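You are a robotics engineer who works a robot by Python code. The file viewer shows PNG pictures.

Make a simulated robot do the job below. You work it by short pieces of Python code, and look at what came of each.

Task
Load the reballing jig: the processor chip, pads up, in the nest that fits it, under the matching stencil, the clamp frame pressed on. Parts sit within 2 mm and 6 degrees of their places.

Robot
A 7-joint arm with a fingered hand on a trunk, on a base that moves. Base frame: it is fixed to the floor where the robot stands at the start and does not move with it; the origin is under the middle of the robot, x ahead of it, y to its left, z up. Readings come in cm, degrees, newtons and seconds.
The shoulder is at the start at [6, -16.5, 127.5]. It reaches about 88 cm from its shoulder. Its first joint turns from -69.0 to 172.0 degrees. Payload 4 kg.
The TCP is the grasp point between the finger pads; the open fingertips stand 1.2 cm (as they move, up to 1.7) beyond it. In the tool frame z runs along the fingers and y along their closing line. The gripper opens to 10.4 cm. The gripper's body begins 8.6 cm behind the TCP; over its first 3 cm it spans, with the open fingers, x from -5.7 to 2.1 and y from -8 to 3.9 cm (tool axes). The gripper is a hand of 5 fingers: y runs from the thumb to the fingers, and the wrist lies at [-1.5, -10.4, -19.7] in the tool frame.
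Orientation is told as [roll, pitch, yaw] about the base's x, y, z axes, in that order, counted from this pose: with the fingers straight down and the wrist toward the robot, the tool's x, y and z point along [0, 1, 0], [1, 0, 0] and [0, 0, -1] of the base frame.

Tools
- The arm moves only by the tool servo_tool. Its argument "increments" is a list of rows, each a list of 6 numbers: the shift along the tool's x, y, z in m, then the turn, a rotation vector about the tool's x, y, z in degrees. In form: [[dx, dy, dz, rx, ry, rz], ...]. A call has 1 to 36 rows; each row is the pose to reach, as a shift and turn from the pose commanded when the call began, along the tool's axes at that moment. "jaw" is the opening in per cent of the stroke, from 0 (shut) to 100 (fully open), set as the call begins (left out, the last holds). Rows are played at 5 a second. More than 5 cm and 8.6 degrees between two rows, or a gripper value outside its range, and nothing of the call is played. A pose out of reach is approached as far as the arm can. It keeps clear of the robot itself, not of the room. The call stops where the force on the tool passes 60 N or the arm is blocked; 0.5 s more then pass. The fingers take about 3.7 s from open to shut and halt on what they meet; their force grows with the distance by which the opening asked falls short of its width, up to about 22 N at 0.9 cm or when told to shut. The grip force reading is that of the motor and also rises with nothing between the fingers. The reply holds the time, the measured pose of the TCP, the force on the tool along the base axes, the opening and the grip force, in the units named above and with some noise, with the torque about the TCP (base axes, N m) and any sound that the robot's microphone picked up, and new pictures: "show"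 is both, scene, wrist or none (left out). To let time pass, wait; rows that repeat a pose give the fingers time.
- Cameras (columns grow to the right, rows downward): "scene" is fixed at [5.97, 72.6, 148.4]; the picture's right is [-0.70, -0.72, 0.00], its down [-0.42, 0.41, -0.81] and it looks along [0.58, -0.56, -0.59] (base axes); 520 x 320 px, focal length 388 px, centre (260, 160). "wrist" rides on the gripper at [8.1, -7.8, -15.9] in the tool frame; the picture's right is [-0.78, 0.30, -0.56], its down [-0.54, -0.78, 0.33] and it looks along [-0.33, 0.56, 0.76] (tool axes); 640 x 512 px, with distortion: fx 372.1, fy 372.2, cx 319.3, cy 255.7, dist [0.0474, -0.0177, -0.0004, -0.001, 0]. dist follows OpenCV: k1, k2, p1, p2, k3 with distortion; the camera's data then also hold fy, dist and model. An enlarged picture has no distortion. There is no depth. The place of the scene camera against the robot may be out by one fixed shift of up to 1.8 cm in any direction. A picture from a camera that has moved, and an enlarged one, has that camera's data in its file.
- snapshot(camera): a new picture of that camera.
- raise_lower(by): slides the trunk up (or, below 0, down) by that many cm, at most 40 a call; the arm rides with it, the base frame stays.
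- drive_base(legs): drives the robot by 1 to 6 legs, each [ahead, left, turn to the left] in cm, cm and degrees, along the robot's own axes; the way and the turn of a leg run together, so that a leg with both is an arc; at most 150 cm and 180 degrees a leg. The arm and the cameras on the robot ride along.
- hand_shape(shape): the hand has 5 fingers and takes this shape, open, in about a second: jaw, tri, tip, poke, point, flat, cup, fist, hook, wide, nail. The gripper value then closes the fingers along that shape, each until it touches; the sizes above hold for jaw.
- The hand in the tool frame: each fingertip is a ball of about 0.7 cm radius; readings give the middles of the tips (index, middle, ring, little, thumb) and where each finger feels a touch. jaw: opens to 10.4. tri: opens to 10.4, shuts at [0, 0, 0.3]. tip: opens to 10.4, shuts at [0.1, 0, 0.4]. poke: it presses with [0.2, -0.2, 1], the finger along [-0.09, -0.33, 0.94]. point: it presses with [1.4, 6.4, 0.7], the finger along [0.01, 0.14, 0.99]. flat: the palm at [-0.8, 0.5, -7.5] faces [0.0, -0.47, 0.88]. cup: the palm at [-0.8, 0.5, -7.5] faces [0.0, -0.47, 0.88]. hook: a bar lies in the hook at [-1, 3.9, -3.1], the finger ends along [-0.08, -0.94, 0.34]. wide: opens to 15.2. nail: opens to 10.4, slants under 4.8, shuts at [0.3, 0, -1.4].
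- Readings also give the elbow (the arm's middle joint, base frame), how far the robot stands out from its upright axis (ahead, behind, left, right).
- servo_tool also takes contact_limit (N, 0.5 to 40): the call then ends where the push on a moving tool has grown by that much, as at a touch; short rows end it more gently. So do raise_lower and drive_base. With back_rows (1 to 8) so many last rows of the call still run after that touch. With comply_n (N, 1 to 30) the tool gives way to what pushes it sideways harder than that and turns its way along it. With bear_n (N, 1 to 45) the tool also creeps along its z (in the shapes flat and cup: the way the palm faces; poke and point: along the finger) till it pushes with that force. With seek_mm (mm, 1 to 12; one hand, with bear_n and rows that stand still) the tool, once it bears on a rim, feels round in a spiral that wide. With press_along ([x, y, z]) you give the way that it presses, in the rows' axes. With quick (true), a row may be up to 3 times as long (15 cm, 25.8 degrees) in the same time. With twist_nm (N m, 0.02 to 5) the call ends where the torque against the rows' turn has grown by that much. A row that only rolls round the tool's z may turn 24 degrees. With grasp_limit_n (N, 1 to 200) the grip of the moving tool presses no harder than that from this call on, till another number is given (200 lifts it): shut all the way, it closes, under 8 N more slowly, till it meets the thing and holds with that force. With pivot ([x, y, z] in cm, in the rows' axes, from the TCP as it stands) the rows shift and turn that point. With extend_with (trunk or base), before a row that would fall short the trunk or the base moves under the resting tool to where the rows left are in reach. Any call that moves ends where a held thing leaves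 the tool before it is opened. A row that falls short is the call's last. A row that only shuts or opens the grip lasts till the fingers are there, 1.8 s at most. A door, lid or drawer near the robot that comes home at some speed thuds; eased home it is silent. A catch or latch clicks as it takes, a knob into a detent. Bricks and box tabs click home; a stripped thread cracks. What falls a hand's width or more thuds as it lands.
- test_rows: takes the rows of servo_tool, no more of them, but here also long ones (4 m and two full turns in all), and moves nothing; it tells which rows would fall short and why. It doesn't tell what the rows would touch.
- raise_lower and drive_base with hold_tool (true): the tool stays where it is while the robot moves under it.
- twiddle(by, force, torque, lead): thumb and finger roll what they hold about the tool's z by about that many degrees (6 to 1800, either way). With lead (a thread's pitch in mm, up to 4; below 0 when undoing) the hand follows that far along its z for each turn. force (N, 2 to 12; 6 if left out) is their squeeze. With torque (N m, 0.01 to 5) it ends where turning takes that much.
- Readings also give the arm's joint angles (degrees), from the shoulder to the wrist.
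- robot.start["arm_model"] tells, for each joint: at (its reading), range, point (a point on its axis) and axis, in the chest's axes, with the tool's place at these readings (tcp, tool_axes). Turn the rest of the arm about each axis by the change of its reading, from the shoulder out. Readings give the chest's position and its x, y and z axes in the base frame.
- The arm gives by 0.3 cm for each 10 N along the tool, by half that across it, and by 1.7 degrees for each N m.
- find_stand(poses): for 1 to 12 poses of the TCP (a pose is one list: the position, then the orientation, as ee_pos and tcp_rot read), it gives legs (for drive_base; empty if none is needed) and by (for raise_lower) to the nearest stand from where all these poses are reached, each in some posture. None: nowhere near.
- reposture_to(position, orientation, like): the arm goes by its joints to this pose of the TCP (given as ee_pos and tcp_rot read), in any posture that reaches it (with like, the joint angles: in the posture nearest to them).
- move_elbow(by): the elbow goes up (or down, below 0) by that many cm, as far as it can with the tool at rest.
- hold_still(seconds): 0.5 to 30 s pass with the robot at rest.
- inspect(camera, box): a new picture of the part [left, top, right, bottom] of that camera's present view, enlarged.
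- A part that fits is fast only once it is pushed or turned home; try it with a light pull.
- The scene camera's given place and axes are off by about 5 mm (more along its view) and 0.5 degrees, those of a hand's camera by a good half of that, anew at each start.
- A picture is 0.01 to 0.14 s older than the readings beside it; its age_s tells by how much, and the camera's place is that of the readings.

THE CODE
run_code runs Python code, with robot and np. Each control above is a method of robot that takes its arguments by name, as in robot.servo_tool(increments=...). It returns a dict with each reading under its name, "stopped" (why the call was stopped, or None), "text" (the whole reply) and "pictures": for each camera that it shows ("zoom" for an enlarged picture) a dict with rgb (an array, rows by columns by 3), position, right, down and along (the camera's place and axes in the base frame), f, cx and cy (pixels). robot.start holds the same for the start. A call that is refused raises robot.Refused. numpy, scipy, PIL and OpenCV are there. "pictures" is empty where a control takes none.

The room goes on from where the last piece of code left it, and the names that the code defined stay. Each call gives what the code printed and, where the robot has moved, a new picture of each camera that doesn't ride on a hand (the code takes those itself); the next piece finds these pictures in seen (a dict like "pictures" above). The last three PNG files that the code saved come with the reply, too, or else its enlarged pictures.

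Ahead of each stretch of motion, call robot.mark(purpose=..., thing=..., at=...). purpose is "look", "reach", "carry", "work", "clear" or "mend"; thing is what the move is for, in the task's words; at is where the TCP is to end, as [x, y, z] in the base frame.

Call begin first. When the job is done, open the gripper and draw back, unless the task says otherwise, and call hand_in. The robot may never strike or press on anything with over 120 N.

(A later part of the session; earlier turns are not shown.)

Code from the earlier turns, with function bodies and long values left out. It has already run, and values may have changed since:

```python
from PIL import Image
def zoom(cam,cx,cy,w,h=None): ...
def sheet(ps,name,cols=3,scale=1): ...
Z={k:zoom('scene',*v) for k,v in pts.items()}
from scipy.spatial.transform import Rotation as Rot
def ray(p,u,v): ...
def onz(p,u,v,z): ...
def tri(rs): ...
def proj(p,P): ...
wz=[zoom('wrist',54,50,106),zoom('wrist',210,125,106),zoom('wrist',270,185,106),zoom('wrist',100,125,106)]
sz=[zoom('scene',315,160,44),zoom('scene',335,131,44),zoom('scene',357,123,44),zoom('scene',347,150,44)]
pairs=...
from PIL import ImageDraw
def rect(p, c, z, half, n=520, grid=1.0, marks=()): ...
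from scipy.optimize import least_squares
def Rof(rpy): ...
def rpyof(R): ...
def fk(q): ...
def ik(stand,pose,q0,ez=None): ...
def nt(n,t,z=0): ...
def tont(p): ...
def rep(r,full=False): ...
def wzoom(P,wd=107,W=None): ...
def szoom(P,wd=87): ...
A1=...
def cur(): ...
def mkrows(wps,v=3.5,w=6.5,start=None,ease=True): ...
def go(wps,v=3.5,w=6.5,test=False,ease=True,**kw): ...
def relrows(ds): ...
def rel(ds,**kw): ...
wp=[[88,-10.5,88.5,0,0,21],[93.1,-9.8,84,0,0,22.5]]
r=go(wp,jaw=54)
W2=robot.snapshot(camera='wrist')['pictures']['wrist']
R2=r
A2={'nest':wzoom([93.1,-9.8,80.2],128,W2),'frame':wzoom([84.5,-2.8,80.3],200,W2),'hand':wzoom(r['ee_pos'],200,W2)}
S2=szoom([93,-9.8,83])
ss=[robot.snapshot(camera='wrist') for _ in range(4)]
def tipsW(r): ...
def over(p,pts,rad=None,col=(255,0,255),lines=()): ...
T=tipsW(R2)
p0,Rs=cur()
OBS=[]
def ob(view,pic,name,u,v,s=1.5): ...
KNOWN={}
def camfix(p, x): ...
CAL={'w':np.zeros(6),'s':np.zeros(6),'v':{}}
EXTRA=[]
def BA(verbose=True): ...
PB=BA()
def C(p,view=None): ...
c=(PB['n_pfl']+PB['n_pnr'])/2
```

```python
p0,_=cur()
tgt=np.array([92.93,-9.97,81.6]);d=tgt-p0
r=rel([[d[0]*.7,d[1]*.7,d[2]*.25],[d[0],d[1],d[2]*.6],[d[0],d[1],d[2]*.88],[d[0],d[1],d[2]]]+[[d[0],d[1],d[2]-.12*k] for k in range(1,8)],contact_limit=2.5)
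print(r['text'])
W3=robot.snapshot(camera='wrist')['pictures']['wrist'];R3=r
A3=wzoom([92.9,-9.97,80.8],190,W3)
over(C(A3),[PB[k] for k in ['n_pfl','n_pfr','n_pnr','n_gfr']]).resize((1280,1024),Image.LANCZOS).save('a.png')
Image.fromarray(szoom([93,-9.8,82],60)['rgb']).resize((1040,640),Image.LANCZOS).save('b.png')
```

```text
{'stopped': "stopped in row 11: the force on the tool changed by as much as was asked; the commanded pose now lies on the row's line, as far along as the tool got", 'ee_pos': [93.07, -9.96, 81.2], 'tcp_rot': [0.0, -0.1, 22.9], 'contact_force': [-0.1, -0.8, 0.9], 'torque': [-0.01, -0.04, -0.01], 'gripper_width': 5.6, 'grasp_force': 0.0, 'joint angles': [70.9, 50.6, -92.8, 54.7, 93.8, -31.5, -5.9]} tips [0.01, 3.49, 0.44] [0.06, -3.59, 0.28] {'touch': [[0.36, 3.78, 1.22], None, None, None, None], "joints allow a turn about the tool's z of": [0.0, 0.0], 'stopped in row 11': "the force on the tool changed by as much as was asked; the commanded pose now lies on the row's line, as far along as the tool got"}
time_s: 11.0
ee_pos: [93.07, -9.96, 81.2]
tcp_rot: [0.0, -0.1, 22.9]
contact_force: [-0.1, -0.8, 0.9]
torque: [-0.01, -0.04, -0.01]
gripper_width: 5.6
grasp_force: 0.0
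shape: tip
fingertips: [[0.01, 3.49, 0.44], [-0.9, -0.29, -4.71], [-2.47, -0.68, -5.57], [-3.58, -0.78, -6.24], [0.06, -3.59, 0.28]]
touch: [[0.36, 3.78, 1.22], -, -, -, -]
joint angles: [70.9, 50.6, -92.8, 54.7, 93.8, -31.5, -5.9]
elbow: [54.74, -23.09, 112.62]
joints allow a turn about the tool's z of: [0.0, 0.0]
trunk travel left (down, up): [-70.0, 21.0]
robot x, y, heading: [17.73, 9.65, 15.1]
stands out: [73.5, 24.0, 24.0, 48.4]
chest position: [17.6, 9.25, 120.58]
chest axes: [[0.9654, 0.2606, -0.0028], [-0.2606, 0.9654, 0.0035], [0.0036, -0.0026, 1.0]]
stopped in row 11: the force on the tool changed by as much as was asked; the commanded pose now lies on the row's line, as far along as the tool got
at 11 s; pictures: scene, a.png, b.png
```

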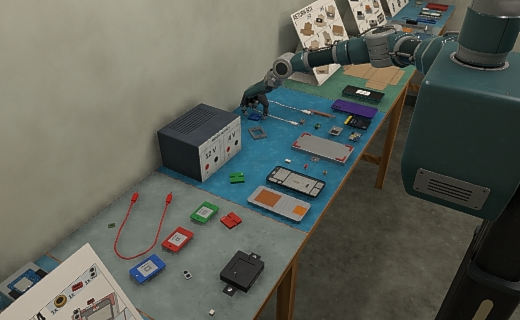

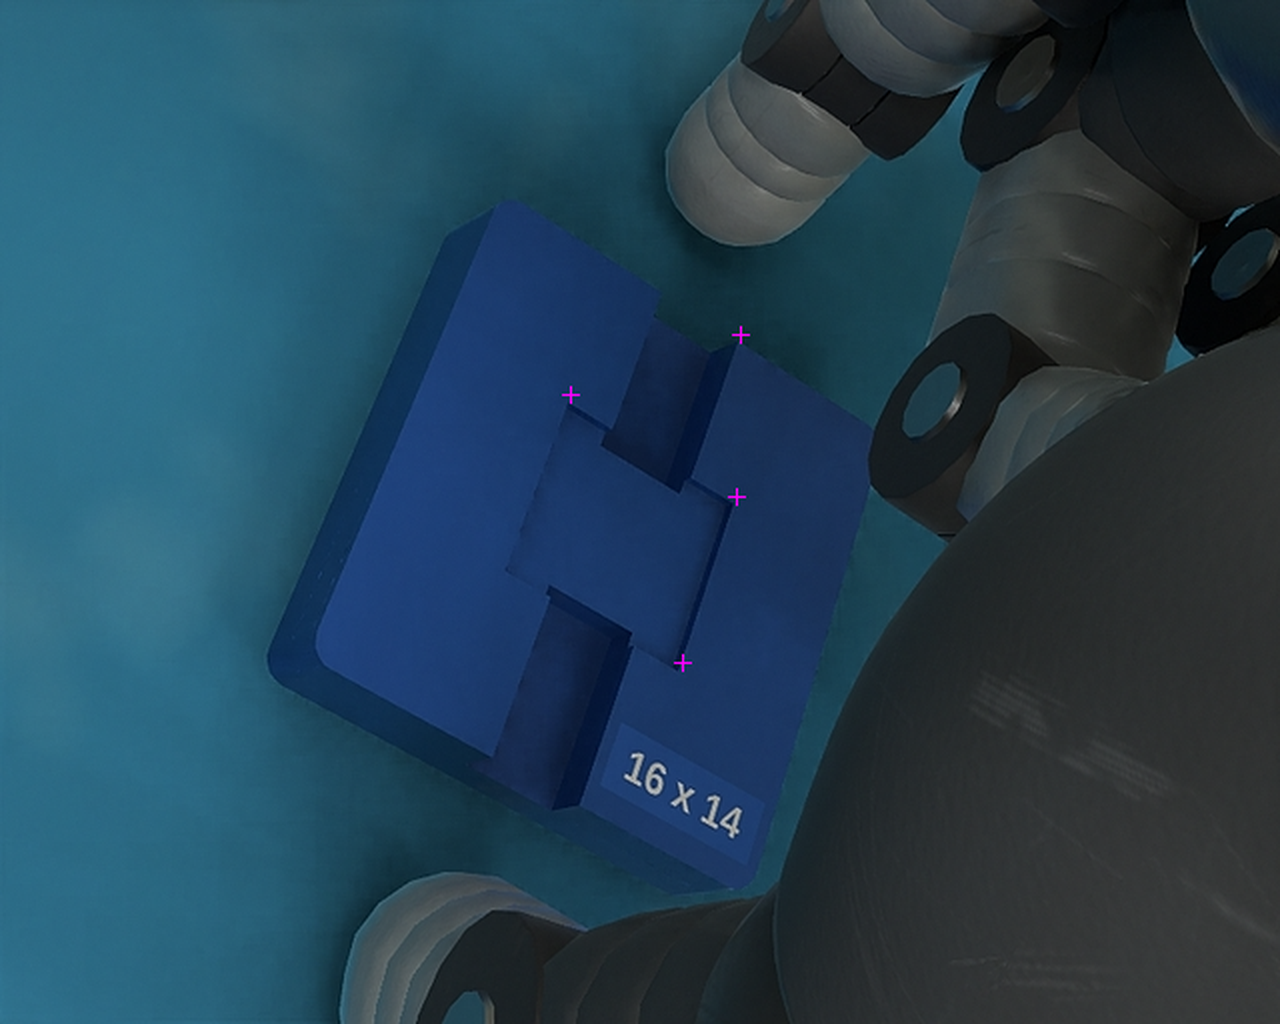

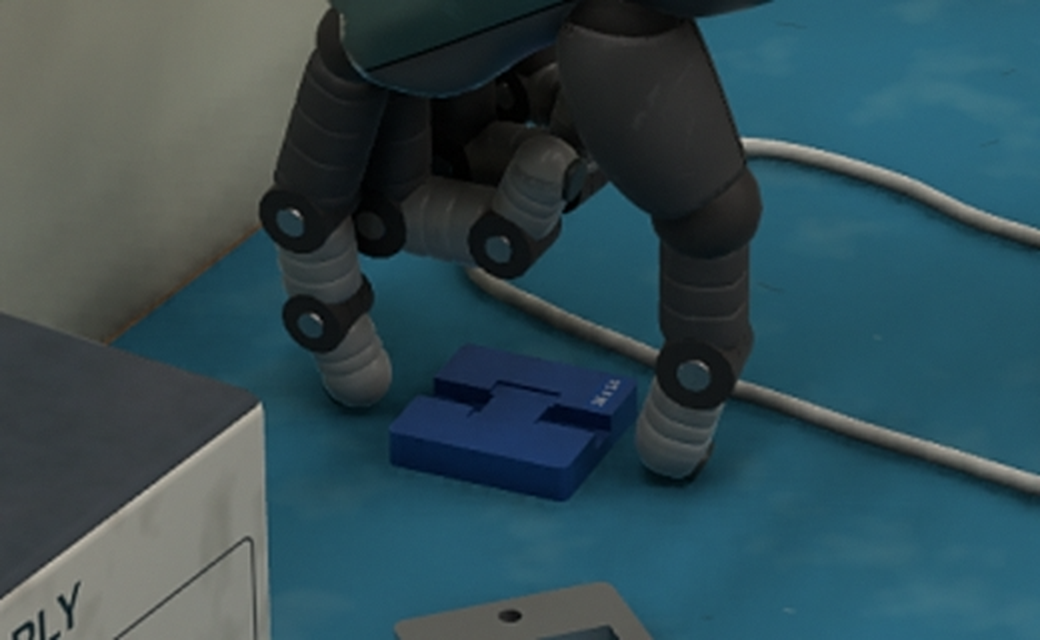

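```python
for n,a in [('n_pfl',(569,403)),('n_pfr',(736,506)),('n_gfr',(740,342)),('n_pnr',(682,672))]: ob('3',A3,n,a[0]/2,a[1]/2,1)
r=rel([[-.13,0,.15]]*4,jaw=25,grasp_limit_n=7)
print(r['text'])
W4=robot.snapshot(camera='wrist')['pictures']['wrist']
A4=wzoom([92.9,-9.97,80.8],190,W4)
over(C(A4),[PB[k] for k in ['n_pfl','n_pfr','n_pnr','n_gfr']]).resize((1280,1024),Image.LANCZOS).save('a.png')
Image.fromarray(szoom([93,-9.8,82],60)['rgb']).resize((1040,640),Image.LANCZOS).save('b.png')
```

```text
{'stopped': None, 'ee_pos': [92.87, -10.06, 81.42], 'tcp_rot': [0.0, 0.0, 22.9], 'contact_force': [0.4, -1.1, 1.4], 'torque': [0.01, -0.02, -0.01], 'gripper_width': 3.42, 'grasp_force': 3.4, 'joint angles': [71.2, 51.2, -93.0, 55.7, 93.2, -31.7, -5.1]} tips [0.01, 2.26, 0.41] [-0.01, -2.4, 0.19] {'mean force': [0.21, 0.02, 0.89], 'touch': [[0.14, 1.99, 0.67], None, None, None, [0.04, -2.03, 0.68]], "joints allow a turn about the tool's z of": [0.0, 0.0]}
time_s: 12.2
ee_pos: [92.87, -10.06, 81.42]
tcp_rot: [0.0, 0.0, 22.9]
contact_force: [0.4, -1.1, 1.4]
mean force: [0.21, 0.02, 0.89]
torque: [0.01, -0.02, -0.01]
gripper_width: 3.42
grasp_force: 3.4
shape: tip
fingertips: [[0.01, 2.26, 0.41], [-0.97, -0.27, -5.12], [-2.52, -0.76, -6.01], [-3.62, -0.82, -6.59], [-0.01, -2.4, 0.19]]
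touch: [[0.14, 1.99, 0.67], -, -, -, [0.04, -2.03, 0.68]]
joint angles: [71.2, 51.2, -93.0, 55.7, 93.2, -31.7, -5.1]
elbow: [54.67, -23.7, 112.85]
joints allow a turn about the tool's z of: [0.0, 0.0]
trunk travel left (down, up): [-70.0, 21.0]
robot x, y, heading: [17.73, 9.65, 15.1]
stands out: [72.6, 24.0, 24.0, 48.6]
chest position: [17.6, 9.25, 120.58]
chest axes: [[0.9654, 0.2606, -0.0027], [-0.2606, 0.9654, 0.0034], [0.0035, -0.0026, 1.0]]
at 12 s; pictures: scene, a.png, b.png
```

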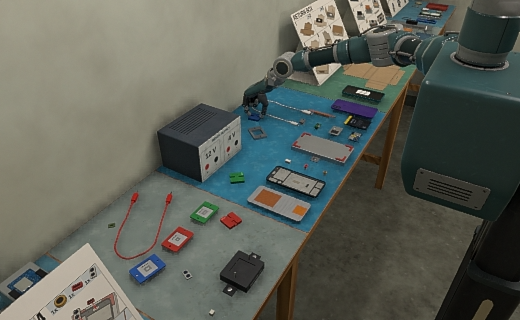

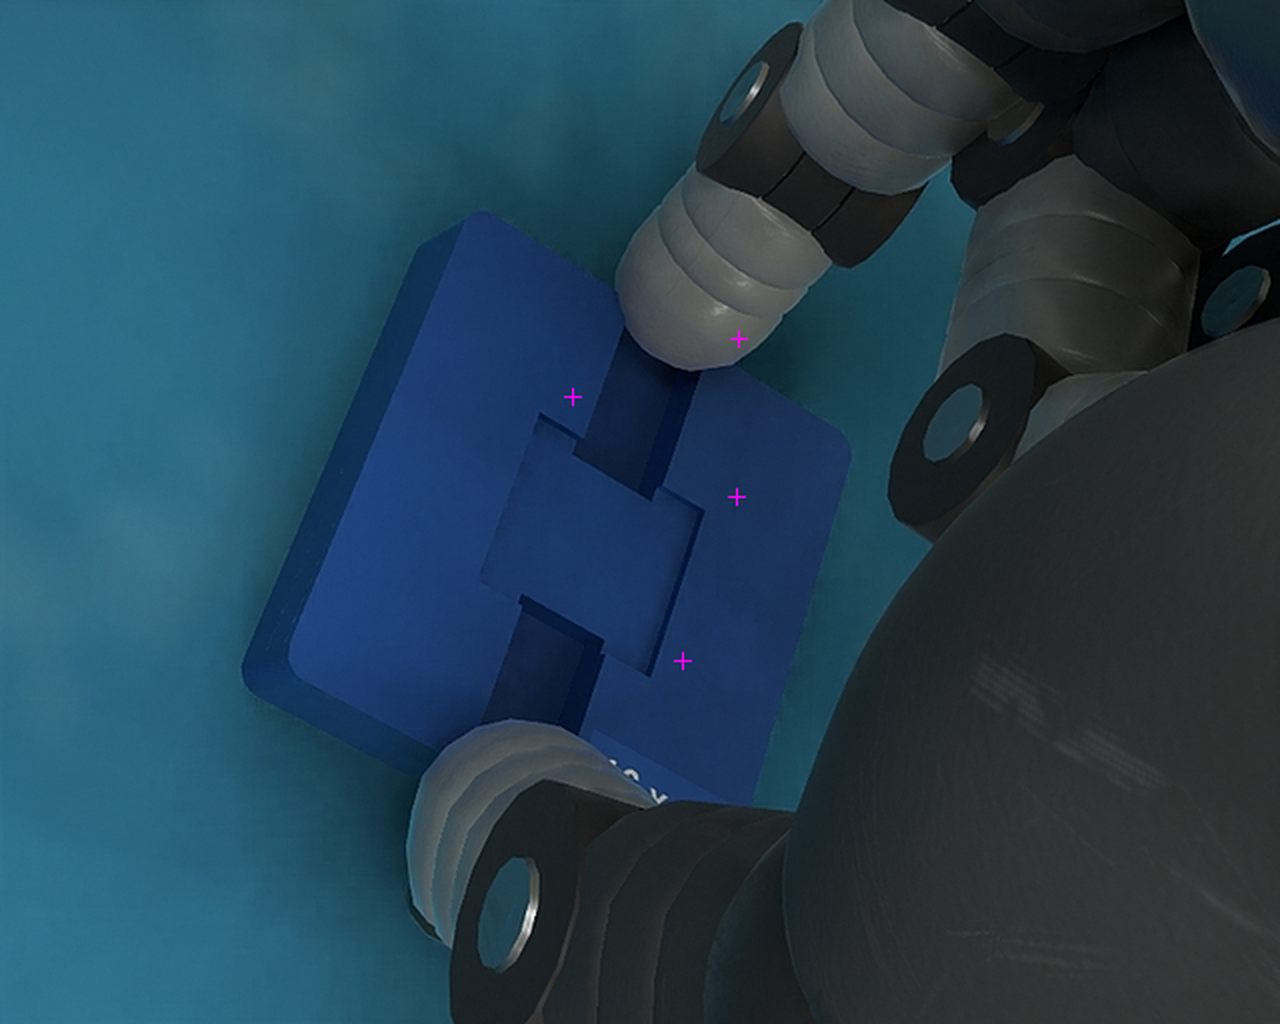

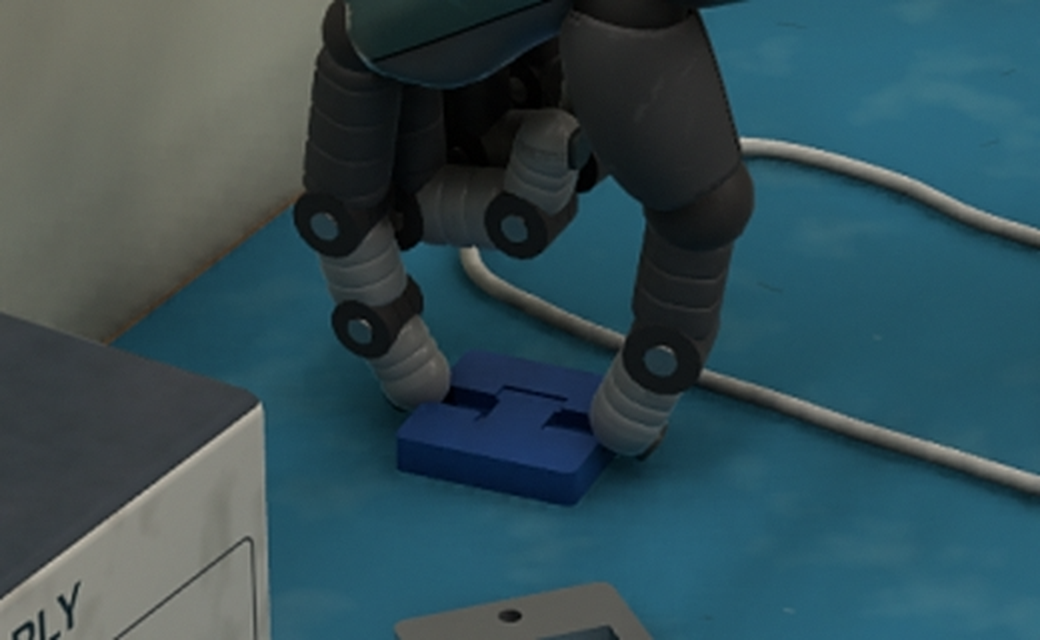

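```python
robot.mark(purpose='mend',thing='nest: deeper grip',at=[92.87,-10.0,81.2])
ax=np.array([-.389,.921,0])*-2.2
r=rel([[0,0,0],[-.02,.03,-.1,*(ax*.5)],[-.04,.06,-.23,*ax]],jaw=43)
r=rel([[0,0,0]],jaw=24,grasp_limit_n=7)
print(r['text'])
W4=robot.snapshot(camera='wrist')['pictures']['wrist'];R4=r
A4=wzoom([92.9,-9.97,80.8],190,W4)
over(C(A4),[PB[k] for k in ['n_pfl','n_pfr','n_pnr','n_gfr']]).resize((1280,1024),Image.LANCZOS).save('a.png')
Image.fromarray(szoom([93,-9.8,82],60)['rgb']).resize((1040,640),Image.LANCZOS).save('b.png')
```

```text
{'stopped': None, 'ee_pos': [92.71, -9.94, 81.25], 'tcp_rot': [0.0, -2.1, 22.9], 'contact_force': [0.9, 0.5, 4.2], 'torque': [-0.06, 0.14, 0.03], 'gripper_width': 4.41, 'grasp_force': 0.2, 'joint angles': [70.3, 51.9, -92.8, 56.9, 92.5, -28.9, -4.4]} tips [0.1, 2.92, 0.41] [-0.02, -2.93, 0.38] {'touch': [None, None, None, None, [0.3, -3.37, 1.23]], "joints allow a turn about the tool's z of": [0.0, 0.0]}
{'stopped': None, 'ee_pos': [92.9, -9.99, 81.31], 'tcp_rot': [0.1, -2.1, 22.8], 'contact_force': [-2.1, -1.2, 5.5], 'torque': [0.06, 0.0, 0.01], 'gripper_width': 3.32, 'grasp_force': 6.6, 'joint angles': [70.3, 52.0, -92.7, 57.0, 92.5, -28.8, -4.5]} tips [0.13, 1.75, 0.32] [0.02, -2.6, 0.27] {'mean force': [-1.54, -0.82, 5.75], 'touch': [[0.09, 1.84, 0.69], None, None, None, [-0.04, -2.18, 0.51]], "joints allow a turn about the tool's z of": [0.0, 0.0]}
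time_s: 15.6
ee_pos: [92.9, -9.99, 81.31]
tcp_rot: [0.1, -2.1, 22.8]
contact_force: [-2.1, -1.2, 5.5]
mean force: [-1.54, -0.82, 5.75]
torque: [0.06, 0.0, 0.01]
gripper_width: 3.32
grasp_force: 6.6
shape: tip
fingertips: [[0.13, 1.75, 0.32], [-0.91, -0.28, -5.29], [-2.41, -0.8, -6.18], [-3.63, -0.76, -6.68], [0.02, -2.6, 0.27]]
touch: [[0.09, 1.84, 0.69], -, -, -, [-0.04, -2.18, 0.51]]
joint angles: [70.3, 52.0, -92.7, 57.0, 92.5, -28.8, -4.5]
elbow: [54.38, -24.02, 112.57]
joints allow a turn about the tool's z of: [0.0, 0.0]
trunk travel left (down, up): [-70.0, 21.0]
robot x, y, heading: [17.73, 9.65, 15.1]
stands out: [72.3, 24.0, 24.0, 48.9]
chest position: [17.4, 9.27, 120.5]
chest axes: [[0.9655, 0.2605, -0.0016], [-0.2605, 0.9655, 0.0032], [0.0024, -0.0027, 1.0]]
at 16 s; pictures: scene, a.png, b.png
```

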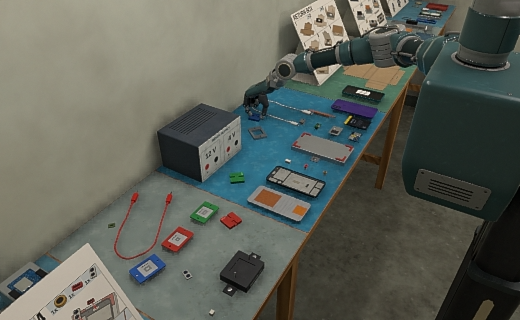

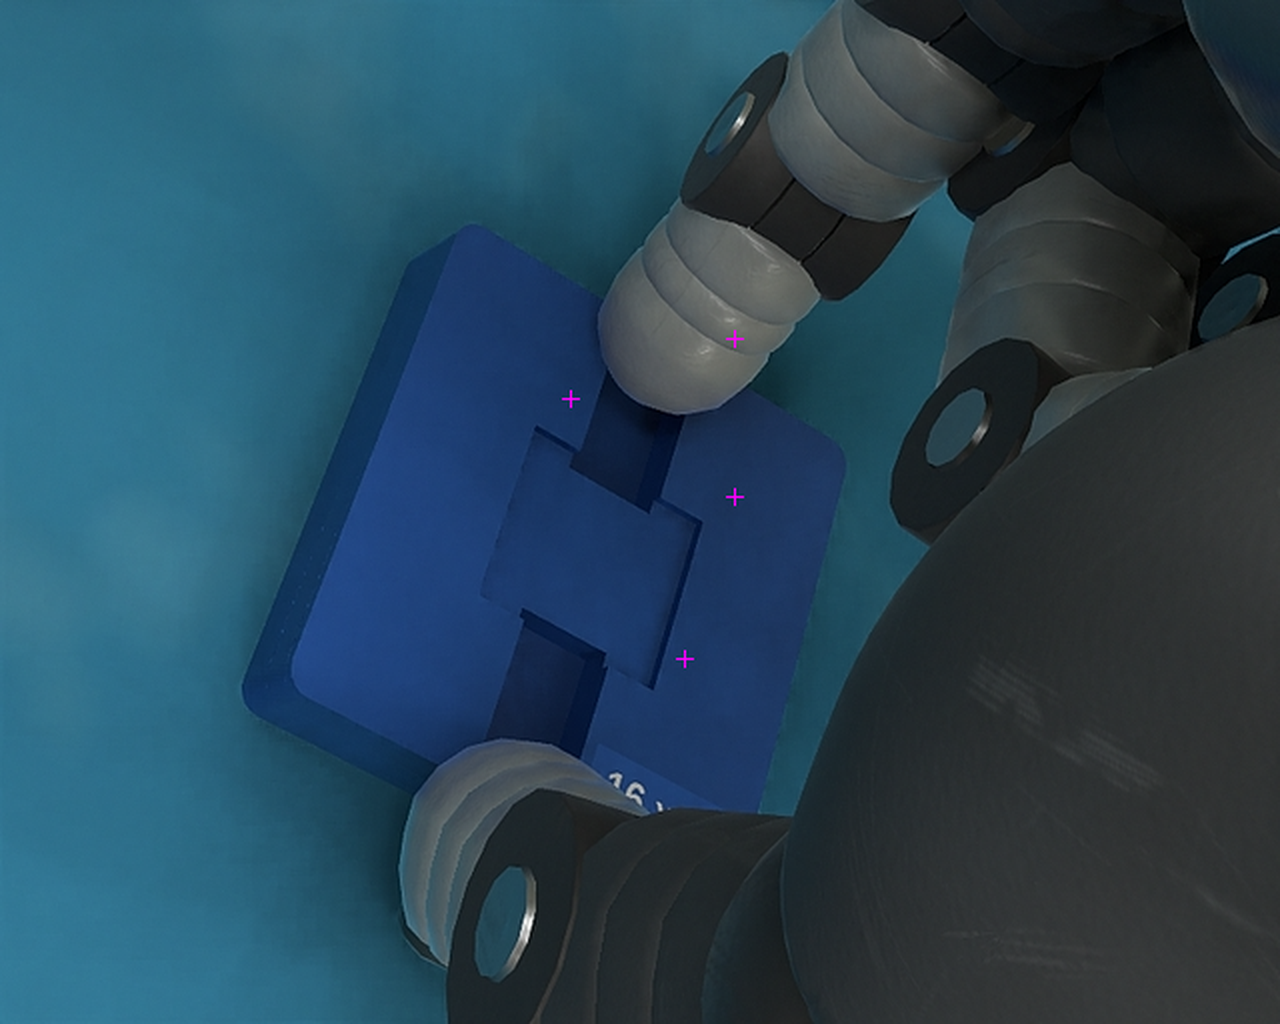

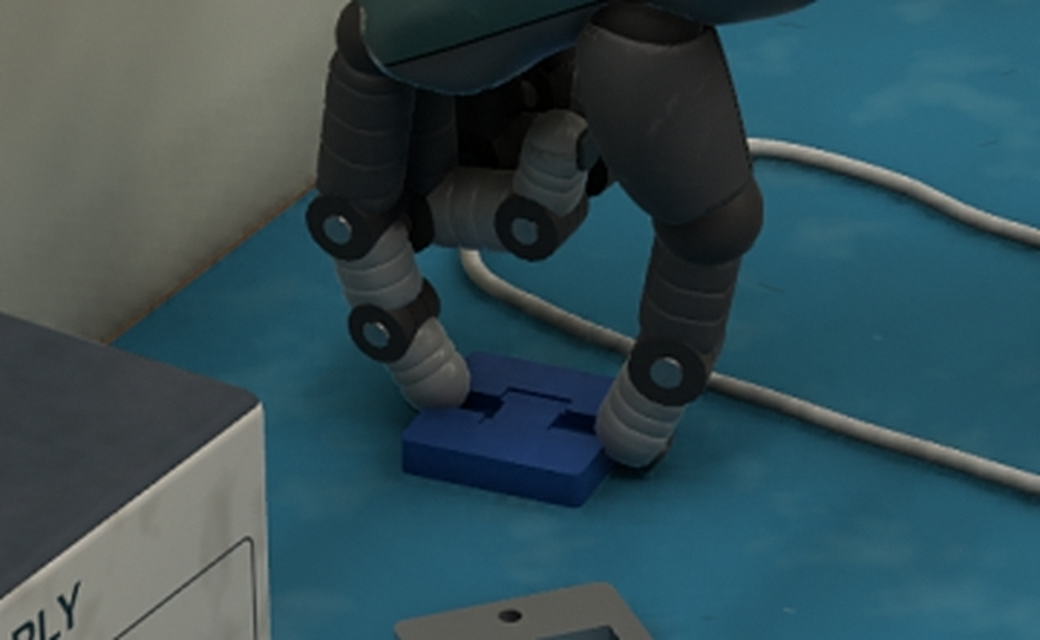

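```python
print(tont(onz(C(W2,'2'),105,27,80)),tont(onz(C(W2,'2'),335,237,80)),tont(cur()[0]))
robot.mark(purpose='mend',thing='nest: three-finger grip',at=[92.7,-9.95,81.3])
r=rel([[-.1,0,.05],[-.2,0,.3],[-.3,0,1.2],[-.4,0,2.2]],jaw=55)
r=rep(robot.hand_shape(shape='tri'),True)
W5=robot.snapshot(camera='wrist')['pictures']['wrist'];R5=r
A5=wzoom([92.9,-9.97,80.8],130,W5)
rect(C(A5),[92.9,-9.97],80.8,3,n=900).save('a.png')
Image.fromarray(W5['rgb']).save('b.png')
```

```text
[ 96.4 -14.6  80. ] [ 96.2 -33.6  80. ] [ 87.  -34.   81.3]
{'stopped': None, 'ee_pos': [92.55, -10.12, 83.24], 'tcp_rot': [-0.2, -2.2, 22.9], 'contact_force': [0.0, -0.5, 0.4], 'torque': [0.02, -0.01, 0.02], 'gripper_width': 5.53, 'grasp_force': 0.1, 'joint angles': [72.5, 54.6, -93.2, 61.6, 89.2, -30.6, -0.4]} tips [-0.01, 3.5, 0.35] [-0.09, -3.7, 0.32] {"joints allow a turn about the tool's z of": [0.0, 0.0]}
time_s: 17.8
ee_pos: [92.58, -10.1, 83.22]
tcp_rot: [-0.1, -2.2, 22.9]
contact_force: [-0.5, -0.3, -0.8]
torque: [0.01, 0.01, 0.05]
gripper_width: 9.56
grasp_force: 0.0
shape: tri
fingertips: [[0.84, 5.79, 0.28], [-0.94, 5.39, 0.51], [-2.48, -0.72, -5.45], [-3.59, -0.91, -6.2], [0.03, -5.95, 0.22]]
joint angles: [72.4, 54.5, -93.2, 61.5, 89.3, -30.6, -0.5]
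elbow: [53.65, -25.13, 113.95]
trunk travel left (down, up): [-70.0, 21.0]
robot x, y, heading: [17.73, 9.65, 15.1]
stands out: [75.0, 24.0, 24.0, 49.9]
chest position: [17.6, 9.34, 120.42]
chest axes: [[0.9655, 0.2606, -0.0028], [-0.2606, 0.9655, 0.0036], [0.0037, -0.0028, 1.0]]
at 18 s; pictures: scene, a.png, b.png
```

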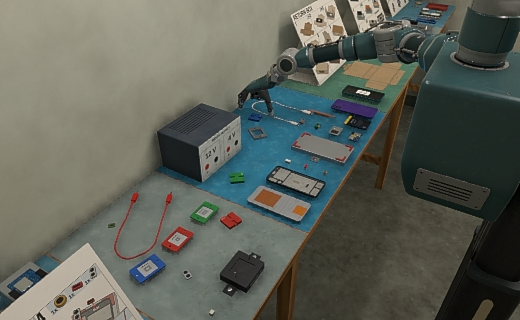

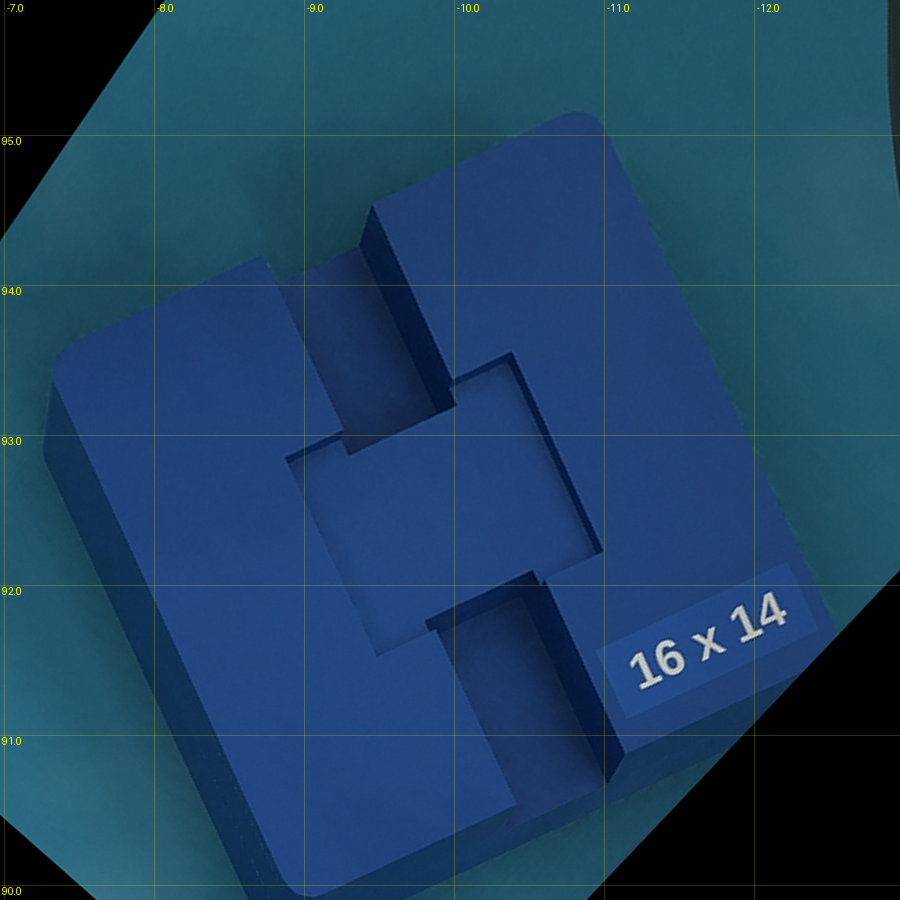

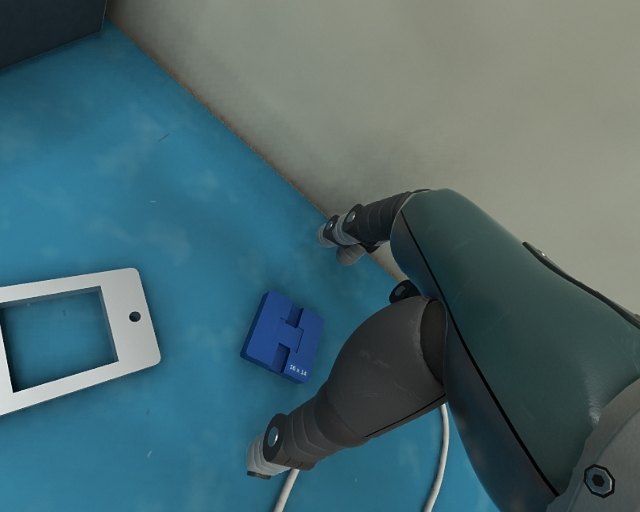

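```python
def drot(rpy):
    return Rot.from_matrix(Rof(rpy)@cur()[1].T).as_rotvec(degrees=True)
p0,_=cur()
d=np.array([92.55,-9.94,81.5])-p0;a=drot([0,-1.6,24.4])
rows=[[*(d*k),*(a*min(1,k*1.5))] for k in [.1,.25,.45,.65,.8,.92,1]]+[[d[0],d[1],d[2]-.08*k,*a] for k in range(1,4)]
r=rel(rows,jaw=48,contact_limit=2.5);print(r['fingertips'])
Image.fromarray(szoom([93,-9.8,82],60)['rgb']).resize((1040,640),Image.LANCZOS).save('b.png')
A5=wzoom([92.6,-9.97,80.8],190)
Image.fromarray(A5['rgb']).save('a.png')
```

```text
{'stopped': None, 'ee_pos': [92.41, -9.99, 81.25], 'tcp_rot': [0.0, -1.6, 24.2], 'contact_force': [0.5, -0.3, 0.9], 'torque': [-0.05, 0.04, 0.01], 'gripper_width': 5.01, 'grasp_force': 0.1, 'joint angles': [69.8, 52.5, -91.6, 57.8, 92.6, -30.0, -5.9]} tips [0.82, 3.2, 0.38] [-0.04, -3.24, 0.3] {'touch': [None, None, None, None, [0.38, -3.71, 1.15]], "joints allow a turn about the tool's z of": [0.0, 0.0]}
[[0.82, 3.2, 0.38], [-0.98, 3.15, 0.44], [-2.48, -0.72, -5.45], [-3.75, -0.95, -6.14], [-0.04, -3.24, 0.3]]
at 23 s; pictures: scene, b.png, a.png
```

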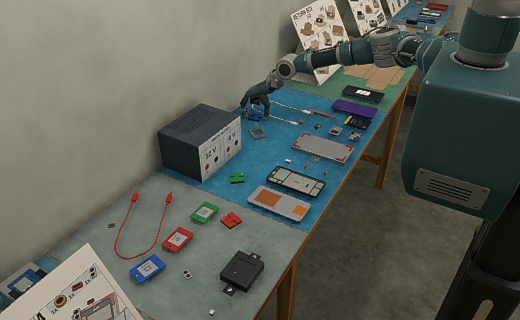

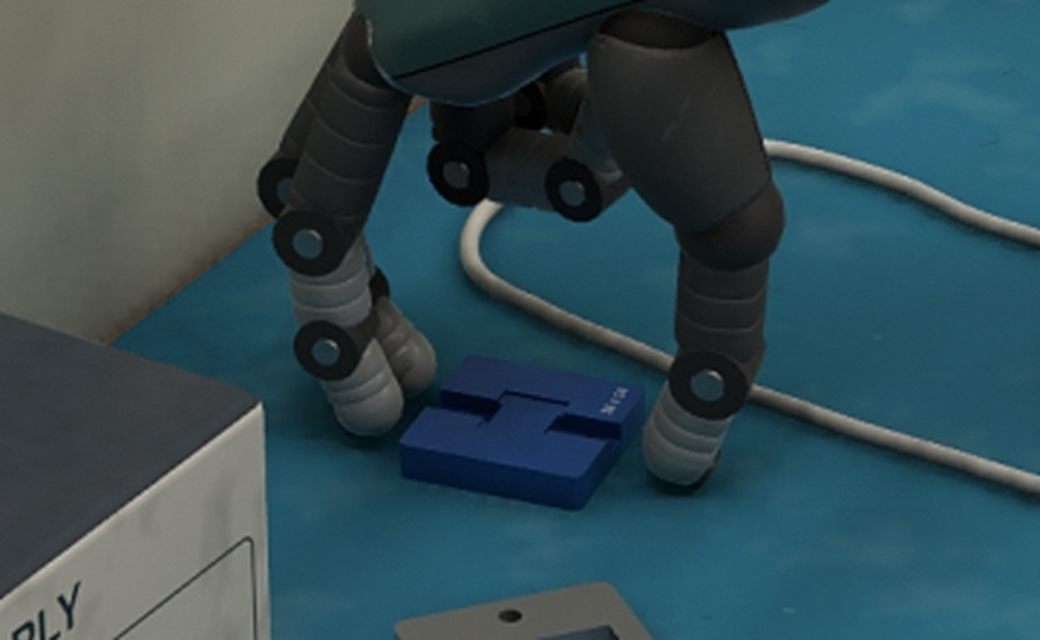

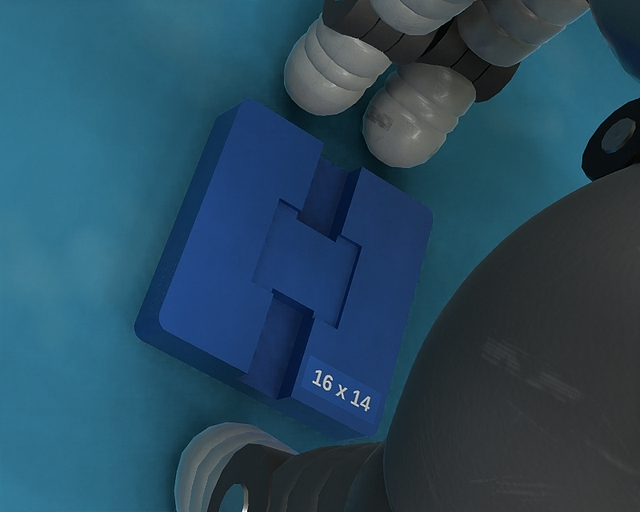

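```python
r=rel([[0,0,0]],jaw=24,grasp_limit_n=5);print(r['fingertips'])
A6=wzoom([92.6,-9.97,80.8],190);R6=r
Image.fromarray(A6['rgb']).save('a.png')
Image.fromarray(szoom([93,-9.8,82],60)['rgb']).resize((1040,640),Image.LANCZOS).save('b.png')
```

```text
{'stopped': None, 'ee_pos': [92.38, -9.97, 81.3], 'tcp_rot': [-0.1, -1.6, 24.2], 'contact_force': [-0.5, 0.1, 1.8], 'torque': [-0.02, -0.01, 0.01], 'gripper_width': 3.39, 'grasp_force': 4.6, 'joint angles': [69.8, 52.5, -91.6, 57.9, 92.5, -30.0, -5.8]} tips [0.87, 2.23, 0.43] [0.01, -2.71, 0.32] {'mean force': [-0.36, -0.19, 1.4], 'touch': [[0.92, 1.76, 0.62], [-0.85, 1.72, 0.57], None, None, [0.0, -2.2, 0.48]], "joints allow a turn about the tool's z of": [0.0, 0.0]}
[[0.87, 2.23, 0.43], [-0.91, 2.23, 0.42], [-2.51, -0.68, -5.82], [-3.67, -0.8, -6.4], [0.01, -2.71, 0.32]]
at 24 s; pictures: scene, a.png, b.png
```

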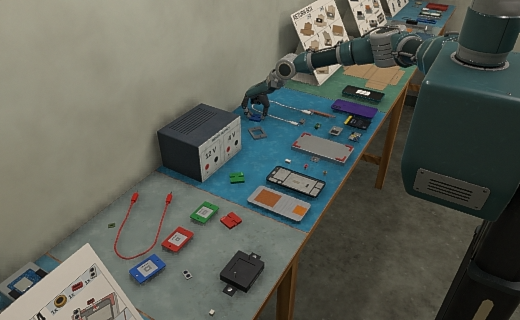

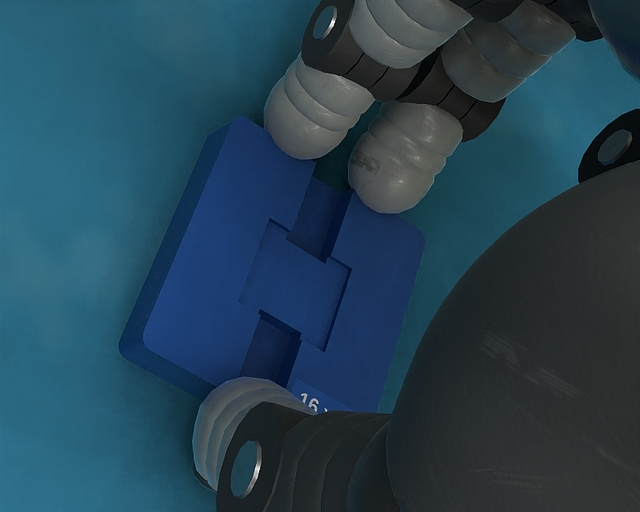

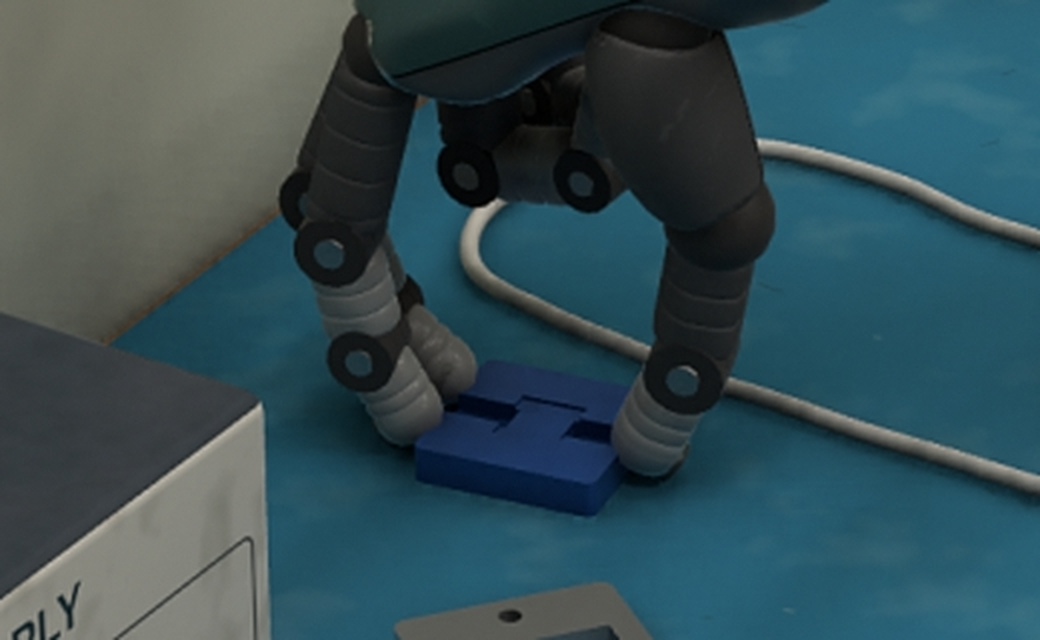

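```python
robot.mark(purpose='carry',thing='nest to the jig',at=[46.3,38.6,83.0])
BOXN=(float(proj(robot.snapshot(camera='wrist')['pictures']['wrist'],np.array([92.6,-9.97,80.8]))[0][0]),float(proj(robot.snapshot(camera='wrist')['pictures']['wrist'],np.array([92.6,-9.97,80.8]))[0][1]))
r=rel([[0,0,.2],[0,0,.7],[0,0,1.4],[0,0,1.8]]);print(r['fingertips'])
A7=zoom('wrist',*BOXN,190)
sheet([A6,A7],'a.png',cols=2)
Image.fromarray(szoom([93,-9.8,82],60)['rgb']).resize((1040,640),Image.LANCZOS).save('b.png')
```

```text
{'stopped': None, 'ee_pos': [92.5, -9.89, 83.27], 'tcp_rot': [-0.1, -1.6, 24.2], 'contact_force': [0.6, 0.6, 0.1], 'torque': [0.0, 0.01, 0.0], 'gripper_width': 2.74, 'grasp_force': 4.8, 'joint angles': [71.7, 53.8, -91.5, 60.1, 90.9, -31.9, -3.8]} tips [0.81, 1.7, 0.23] [0.1, -2.14, 0.29] {'touch': [None, [-0.44, 1.78, 1.1], None, None, [-0.49, -2.16, 1.07]], "joints allow a turn about the tool's z of": [0.0, 0.0]}
[[0.81, 1.7, 0.23], [-0.89, 2.01, 0.41], [-2.5, -0.47, -6.28], [-3.76, -0.56, -6.81], [0.1, -2.14, 0.29]]
at 25 s; pictures: scene, a.png, b.png
```

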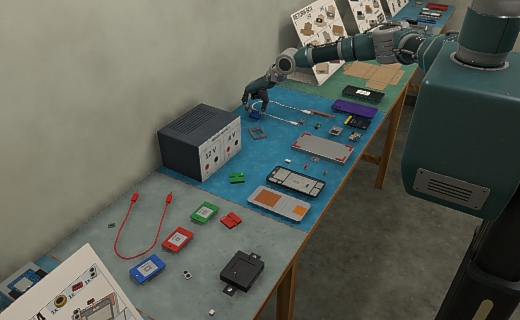

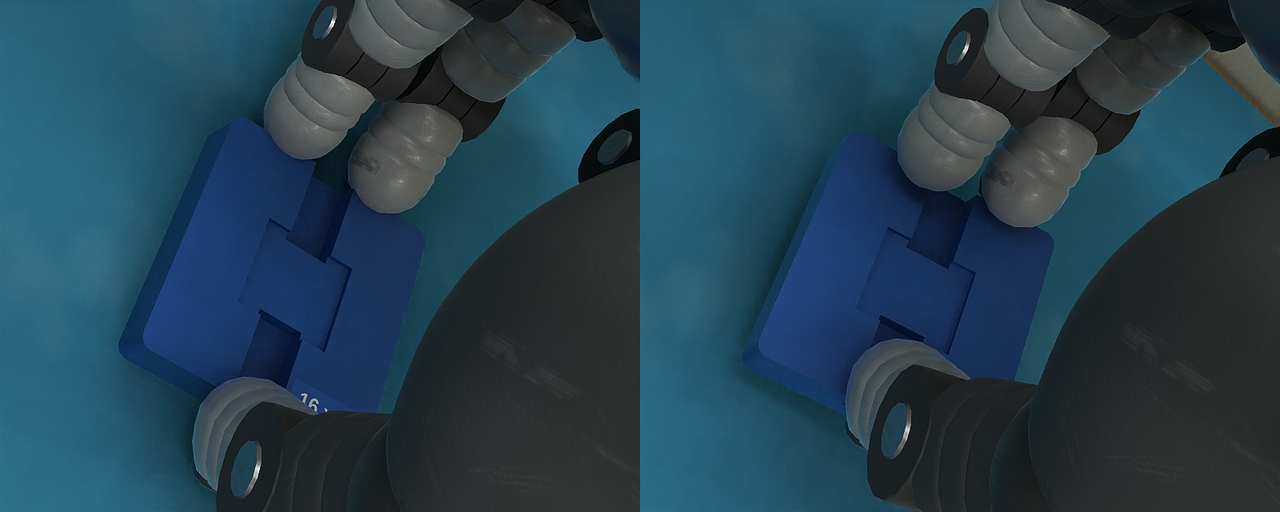

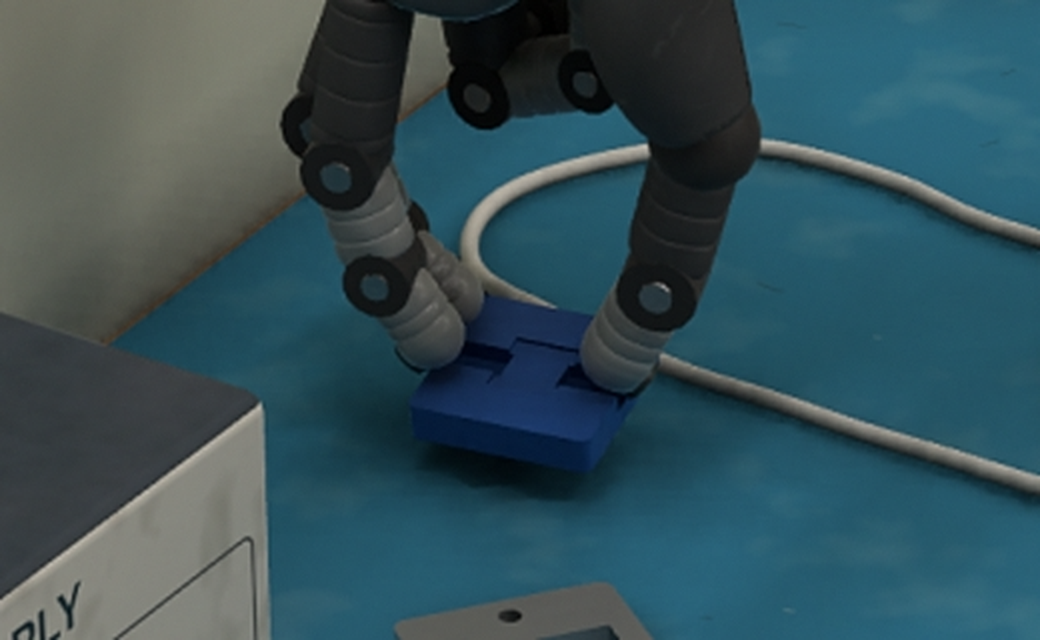

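```python
robot.mark(purpose='mend',thing='nest: set down and grip with the nails',at=[92.4,-9.95,81.9])
r=rel([[0,0,-.4],[0,0,-.85],[0,0,-1.15],[0,0,-1.35]],contact_limit=2.5)
r=rel([[0,0,0],[0,0,0.1],[0,0,.7],[0,0,1.2]],jaw=50)
r=rep(robot.hand_shape(shape='nail'),True)
W5=robot.snapshot(camera='wrist')['pictures']['wrist'];R5=r
A5=wzoom([92.4,-9.97,80.8],130,W5)
rect(C(A5),[92.4,-10],80.8,3,n=900).save('a.png')
Image.fromarray(szoom([93,-9.8,83],80)['rgb']).resize((1040,640),Image.LANCZOS).save('b.png')
```

```text
{'stopped': None, 'ee_pos': [92.54, -9.84, 81.86], 'tcp_rot': [0.0, -1.6, 24.1], 'contact_force': [0.1, 0.1, 1.7], 'torque': [0.02, 0.01, -0.01], 'gripper_width': 2.76, 'grasp_force': 5.1, 'joint angles': [70.0, 52.9, -90.9, 58.6, 91.5, -30.7, -5.0]} tips [0.81, 1.7, 0.23] [0.0, -2.1, 0.16] {'touch': [[1.1, 1.68, 1.08], [-0.48, 1.78, 1.11], None, None, [-0.44, -2.19, 1.14]], "joints allow a turn about the tool's z of": [0.0, 0.0]}
{'stopped': None, 'ee_pos': [92.42, -9.61, 82.92], 'tcp_rot': [-0.1, -1.5, 24.1], 'contact_force': [-0.2, 0.3, 0.1], 'torque': [0.03, 0.0, -0.01], 'gripper_width': 5.23, 'grasp_force': 0.1, 'joint angles': [71.2, 53.6, -91.0, 60.2, 90.1, -31.8, -3.3]} tips [0.88, 3.38, 0.44] [-0.01, -3.26, 0.24] {"joints allow a turn about the tool's z of": [0.0, 0.0]}
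time_s: 29.3
ee_pos: [92.42, -9.59, 82.91]
tcp_rot: [0.0, -1.5, 24.1]
contact_force: [0.0, -0.4, -0.5]
torque: [0.0, 0.01, 0.04]
gripper_width: 9.3
grasp_force: 0.1
shape: nail
fingertips: [[0.12, 5.95, 0.17], [-0.87, -0.44, -4.29], [-2.5, -0.66, -5.47], [-3.65, -0.76, -6.23], [-0.03, -5.89, 0.24]]
joint angles: [71.2, 53.6, -91.0, 60.2, 90.2, -31.8, -3.4]
elbow: [54.05, -24.85, 113.37]
trunk travel left (down, up): [-70.0, 21.0]
robot x, y, heading: [17.73, 9.65, 15.1]
stands out: [74.4, 24.0, 24.0, 49.5]
chest position: [17.61, 9.35, 120.42]
chest axes: [[0.9654, 0.2606, -0.0028], [-0.2606, 0.9654, 0.0036], [0.0037, -0.0028, 1.0]]
at 29 s; pictures: scene, a.png, b.png
```

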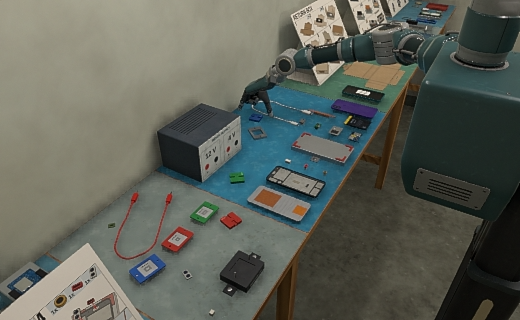

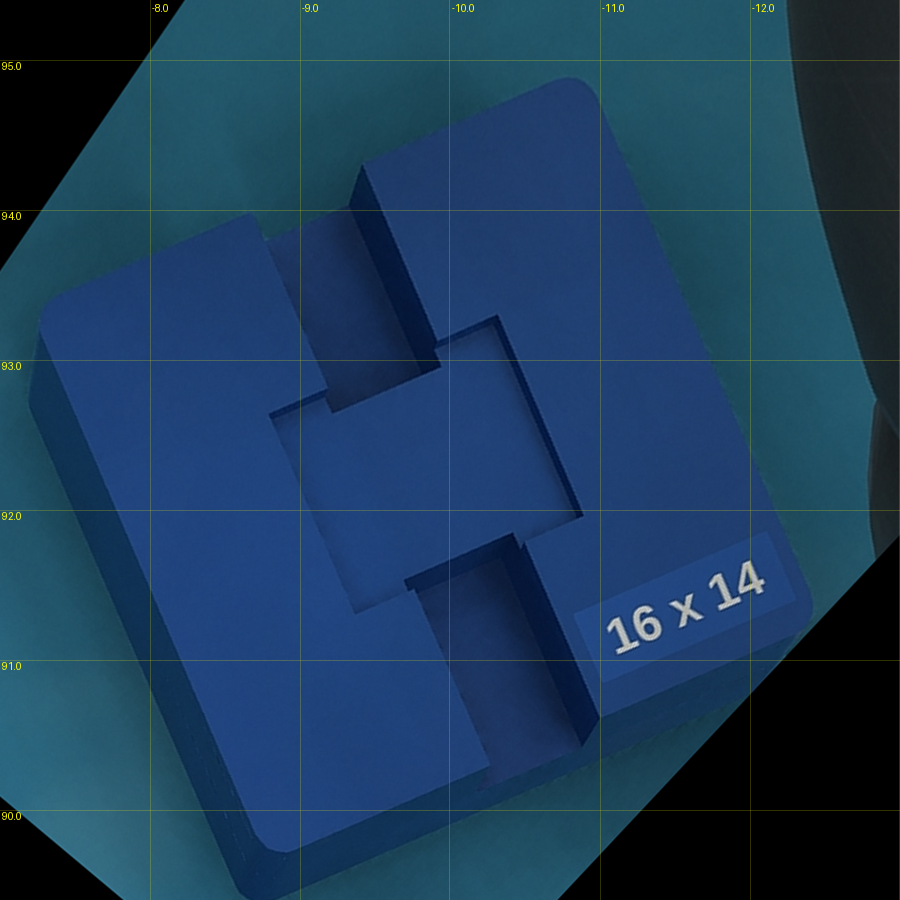

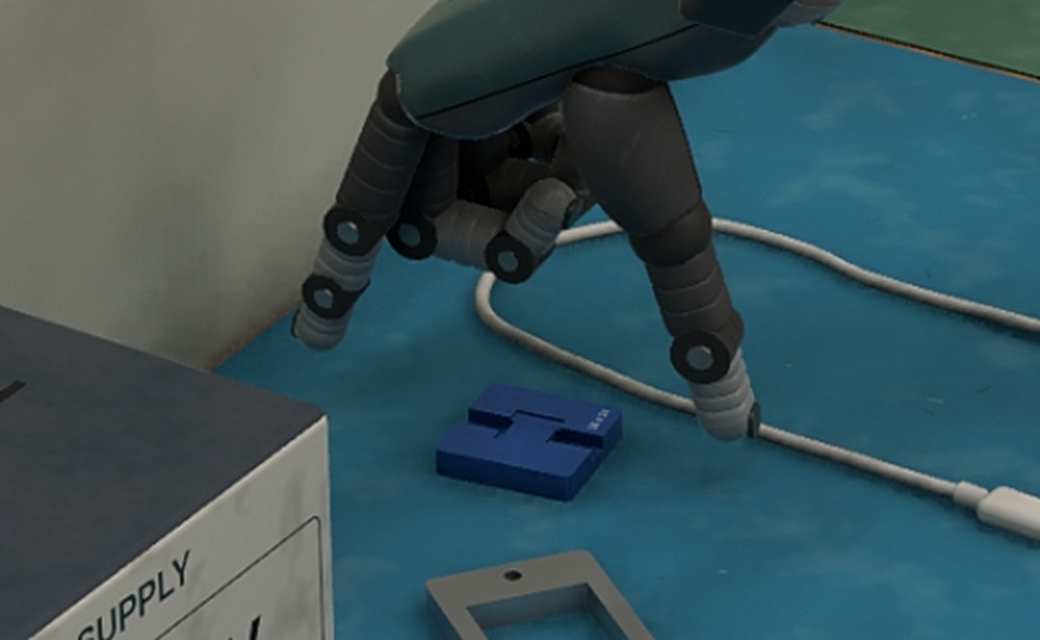

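```python
p0,_=cur()
d=np.array([92.35,-9.98,82.0])-p0;a=drot([0,0,23.2])
r=rel([[*(d*k),*(a*min(1,k*1.5))] for k in [.05,.1,.2,.3,.45,.6,.75,.88,.96,1]],jaw=46);print(r['fingertips'])
W5=robot.snapshot(camera='wrist')['pictures']['wrist'];R5=r
A5=wzoom([92.4,-9.97,81.8],220,W5)
Image.fromarray(A5['rgb']).resize((1280,1024),Image.LANCZOS).save('a.png')
Image.fromarray(szoom([93,-9.8,83],80)['rgb']).resize((1040,640),Image.LANCZOS).save('b.png')
```

```text
{'stopped': None, 'ee_pos': [92.33, -10.22, 82.17], 'tcp_rot': [0.2, 0.2, 23.2], 'contact_force': [1.0, 0.0, -1.0], 'torque': [-0.02, -0.01, 0.01], 'gripper_width': 4.86, 'grasp_force': 0.1, 'joint angles': [72.0, 52.8, -93.5, 58.2, 92.5, -32.2, -4.0]} tips [0.05, 3.1, -1.4] [0.09, -3.22, -1.39] {"joints allow a turn about the tool's z of": [0.0, 0.0]}
[[0.05, 3.1, -1.4], [-0.9, -0.42, -4.76], [-2.5, -0.66, -5.47], [-3.71, -0.86, -6.17], [0.09, -3.22, -1.39]]
at 32 s; pictures: scene, a.png, b.png
```

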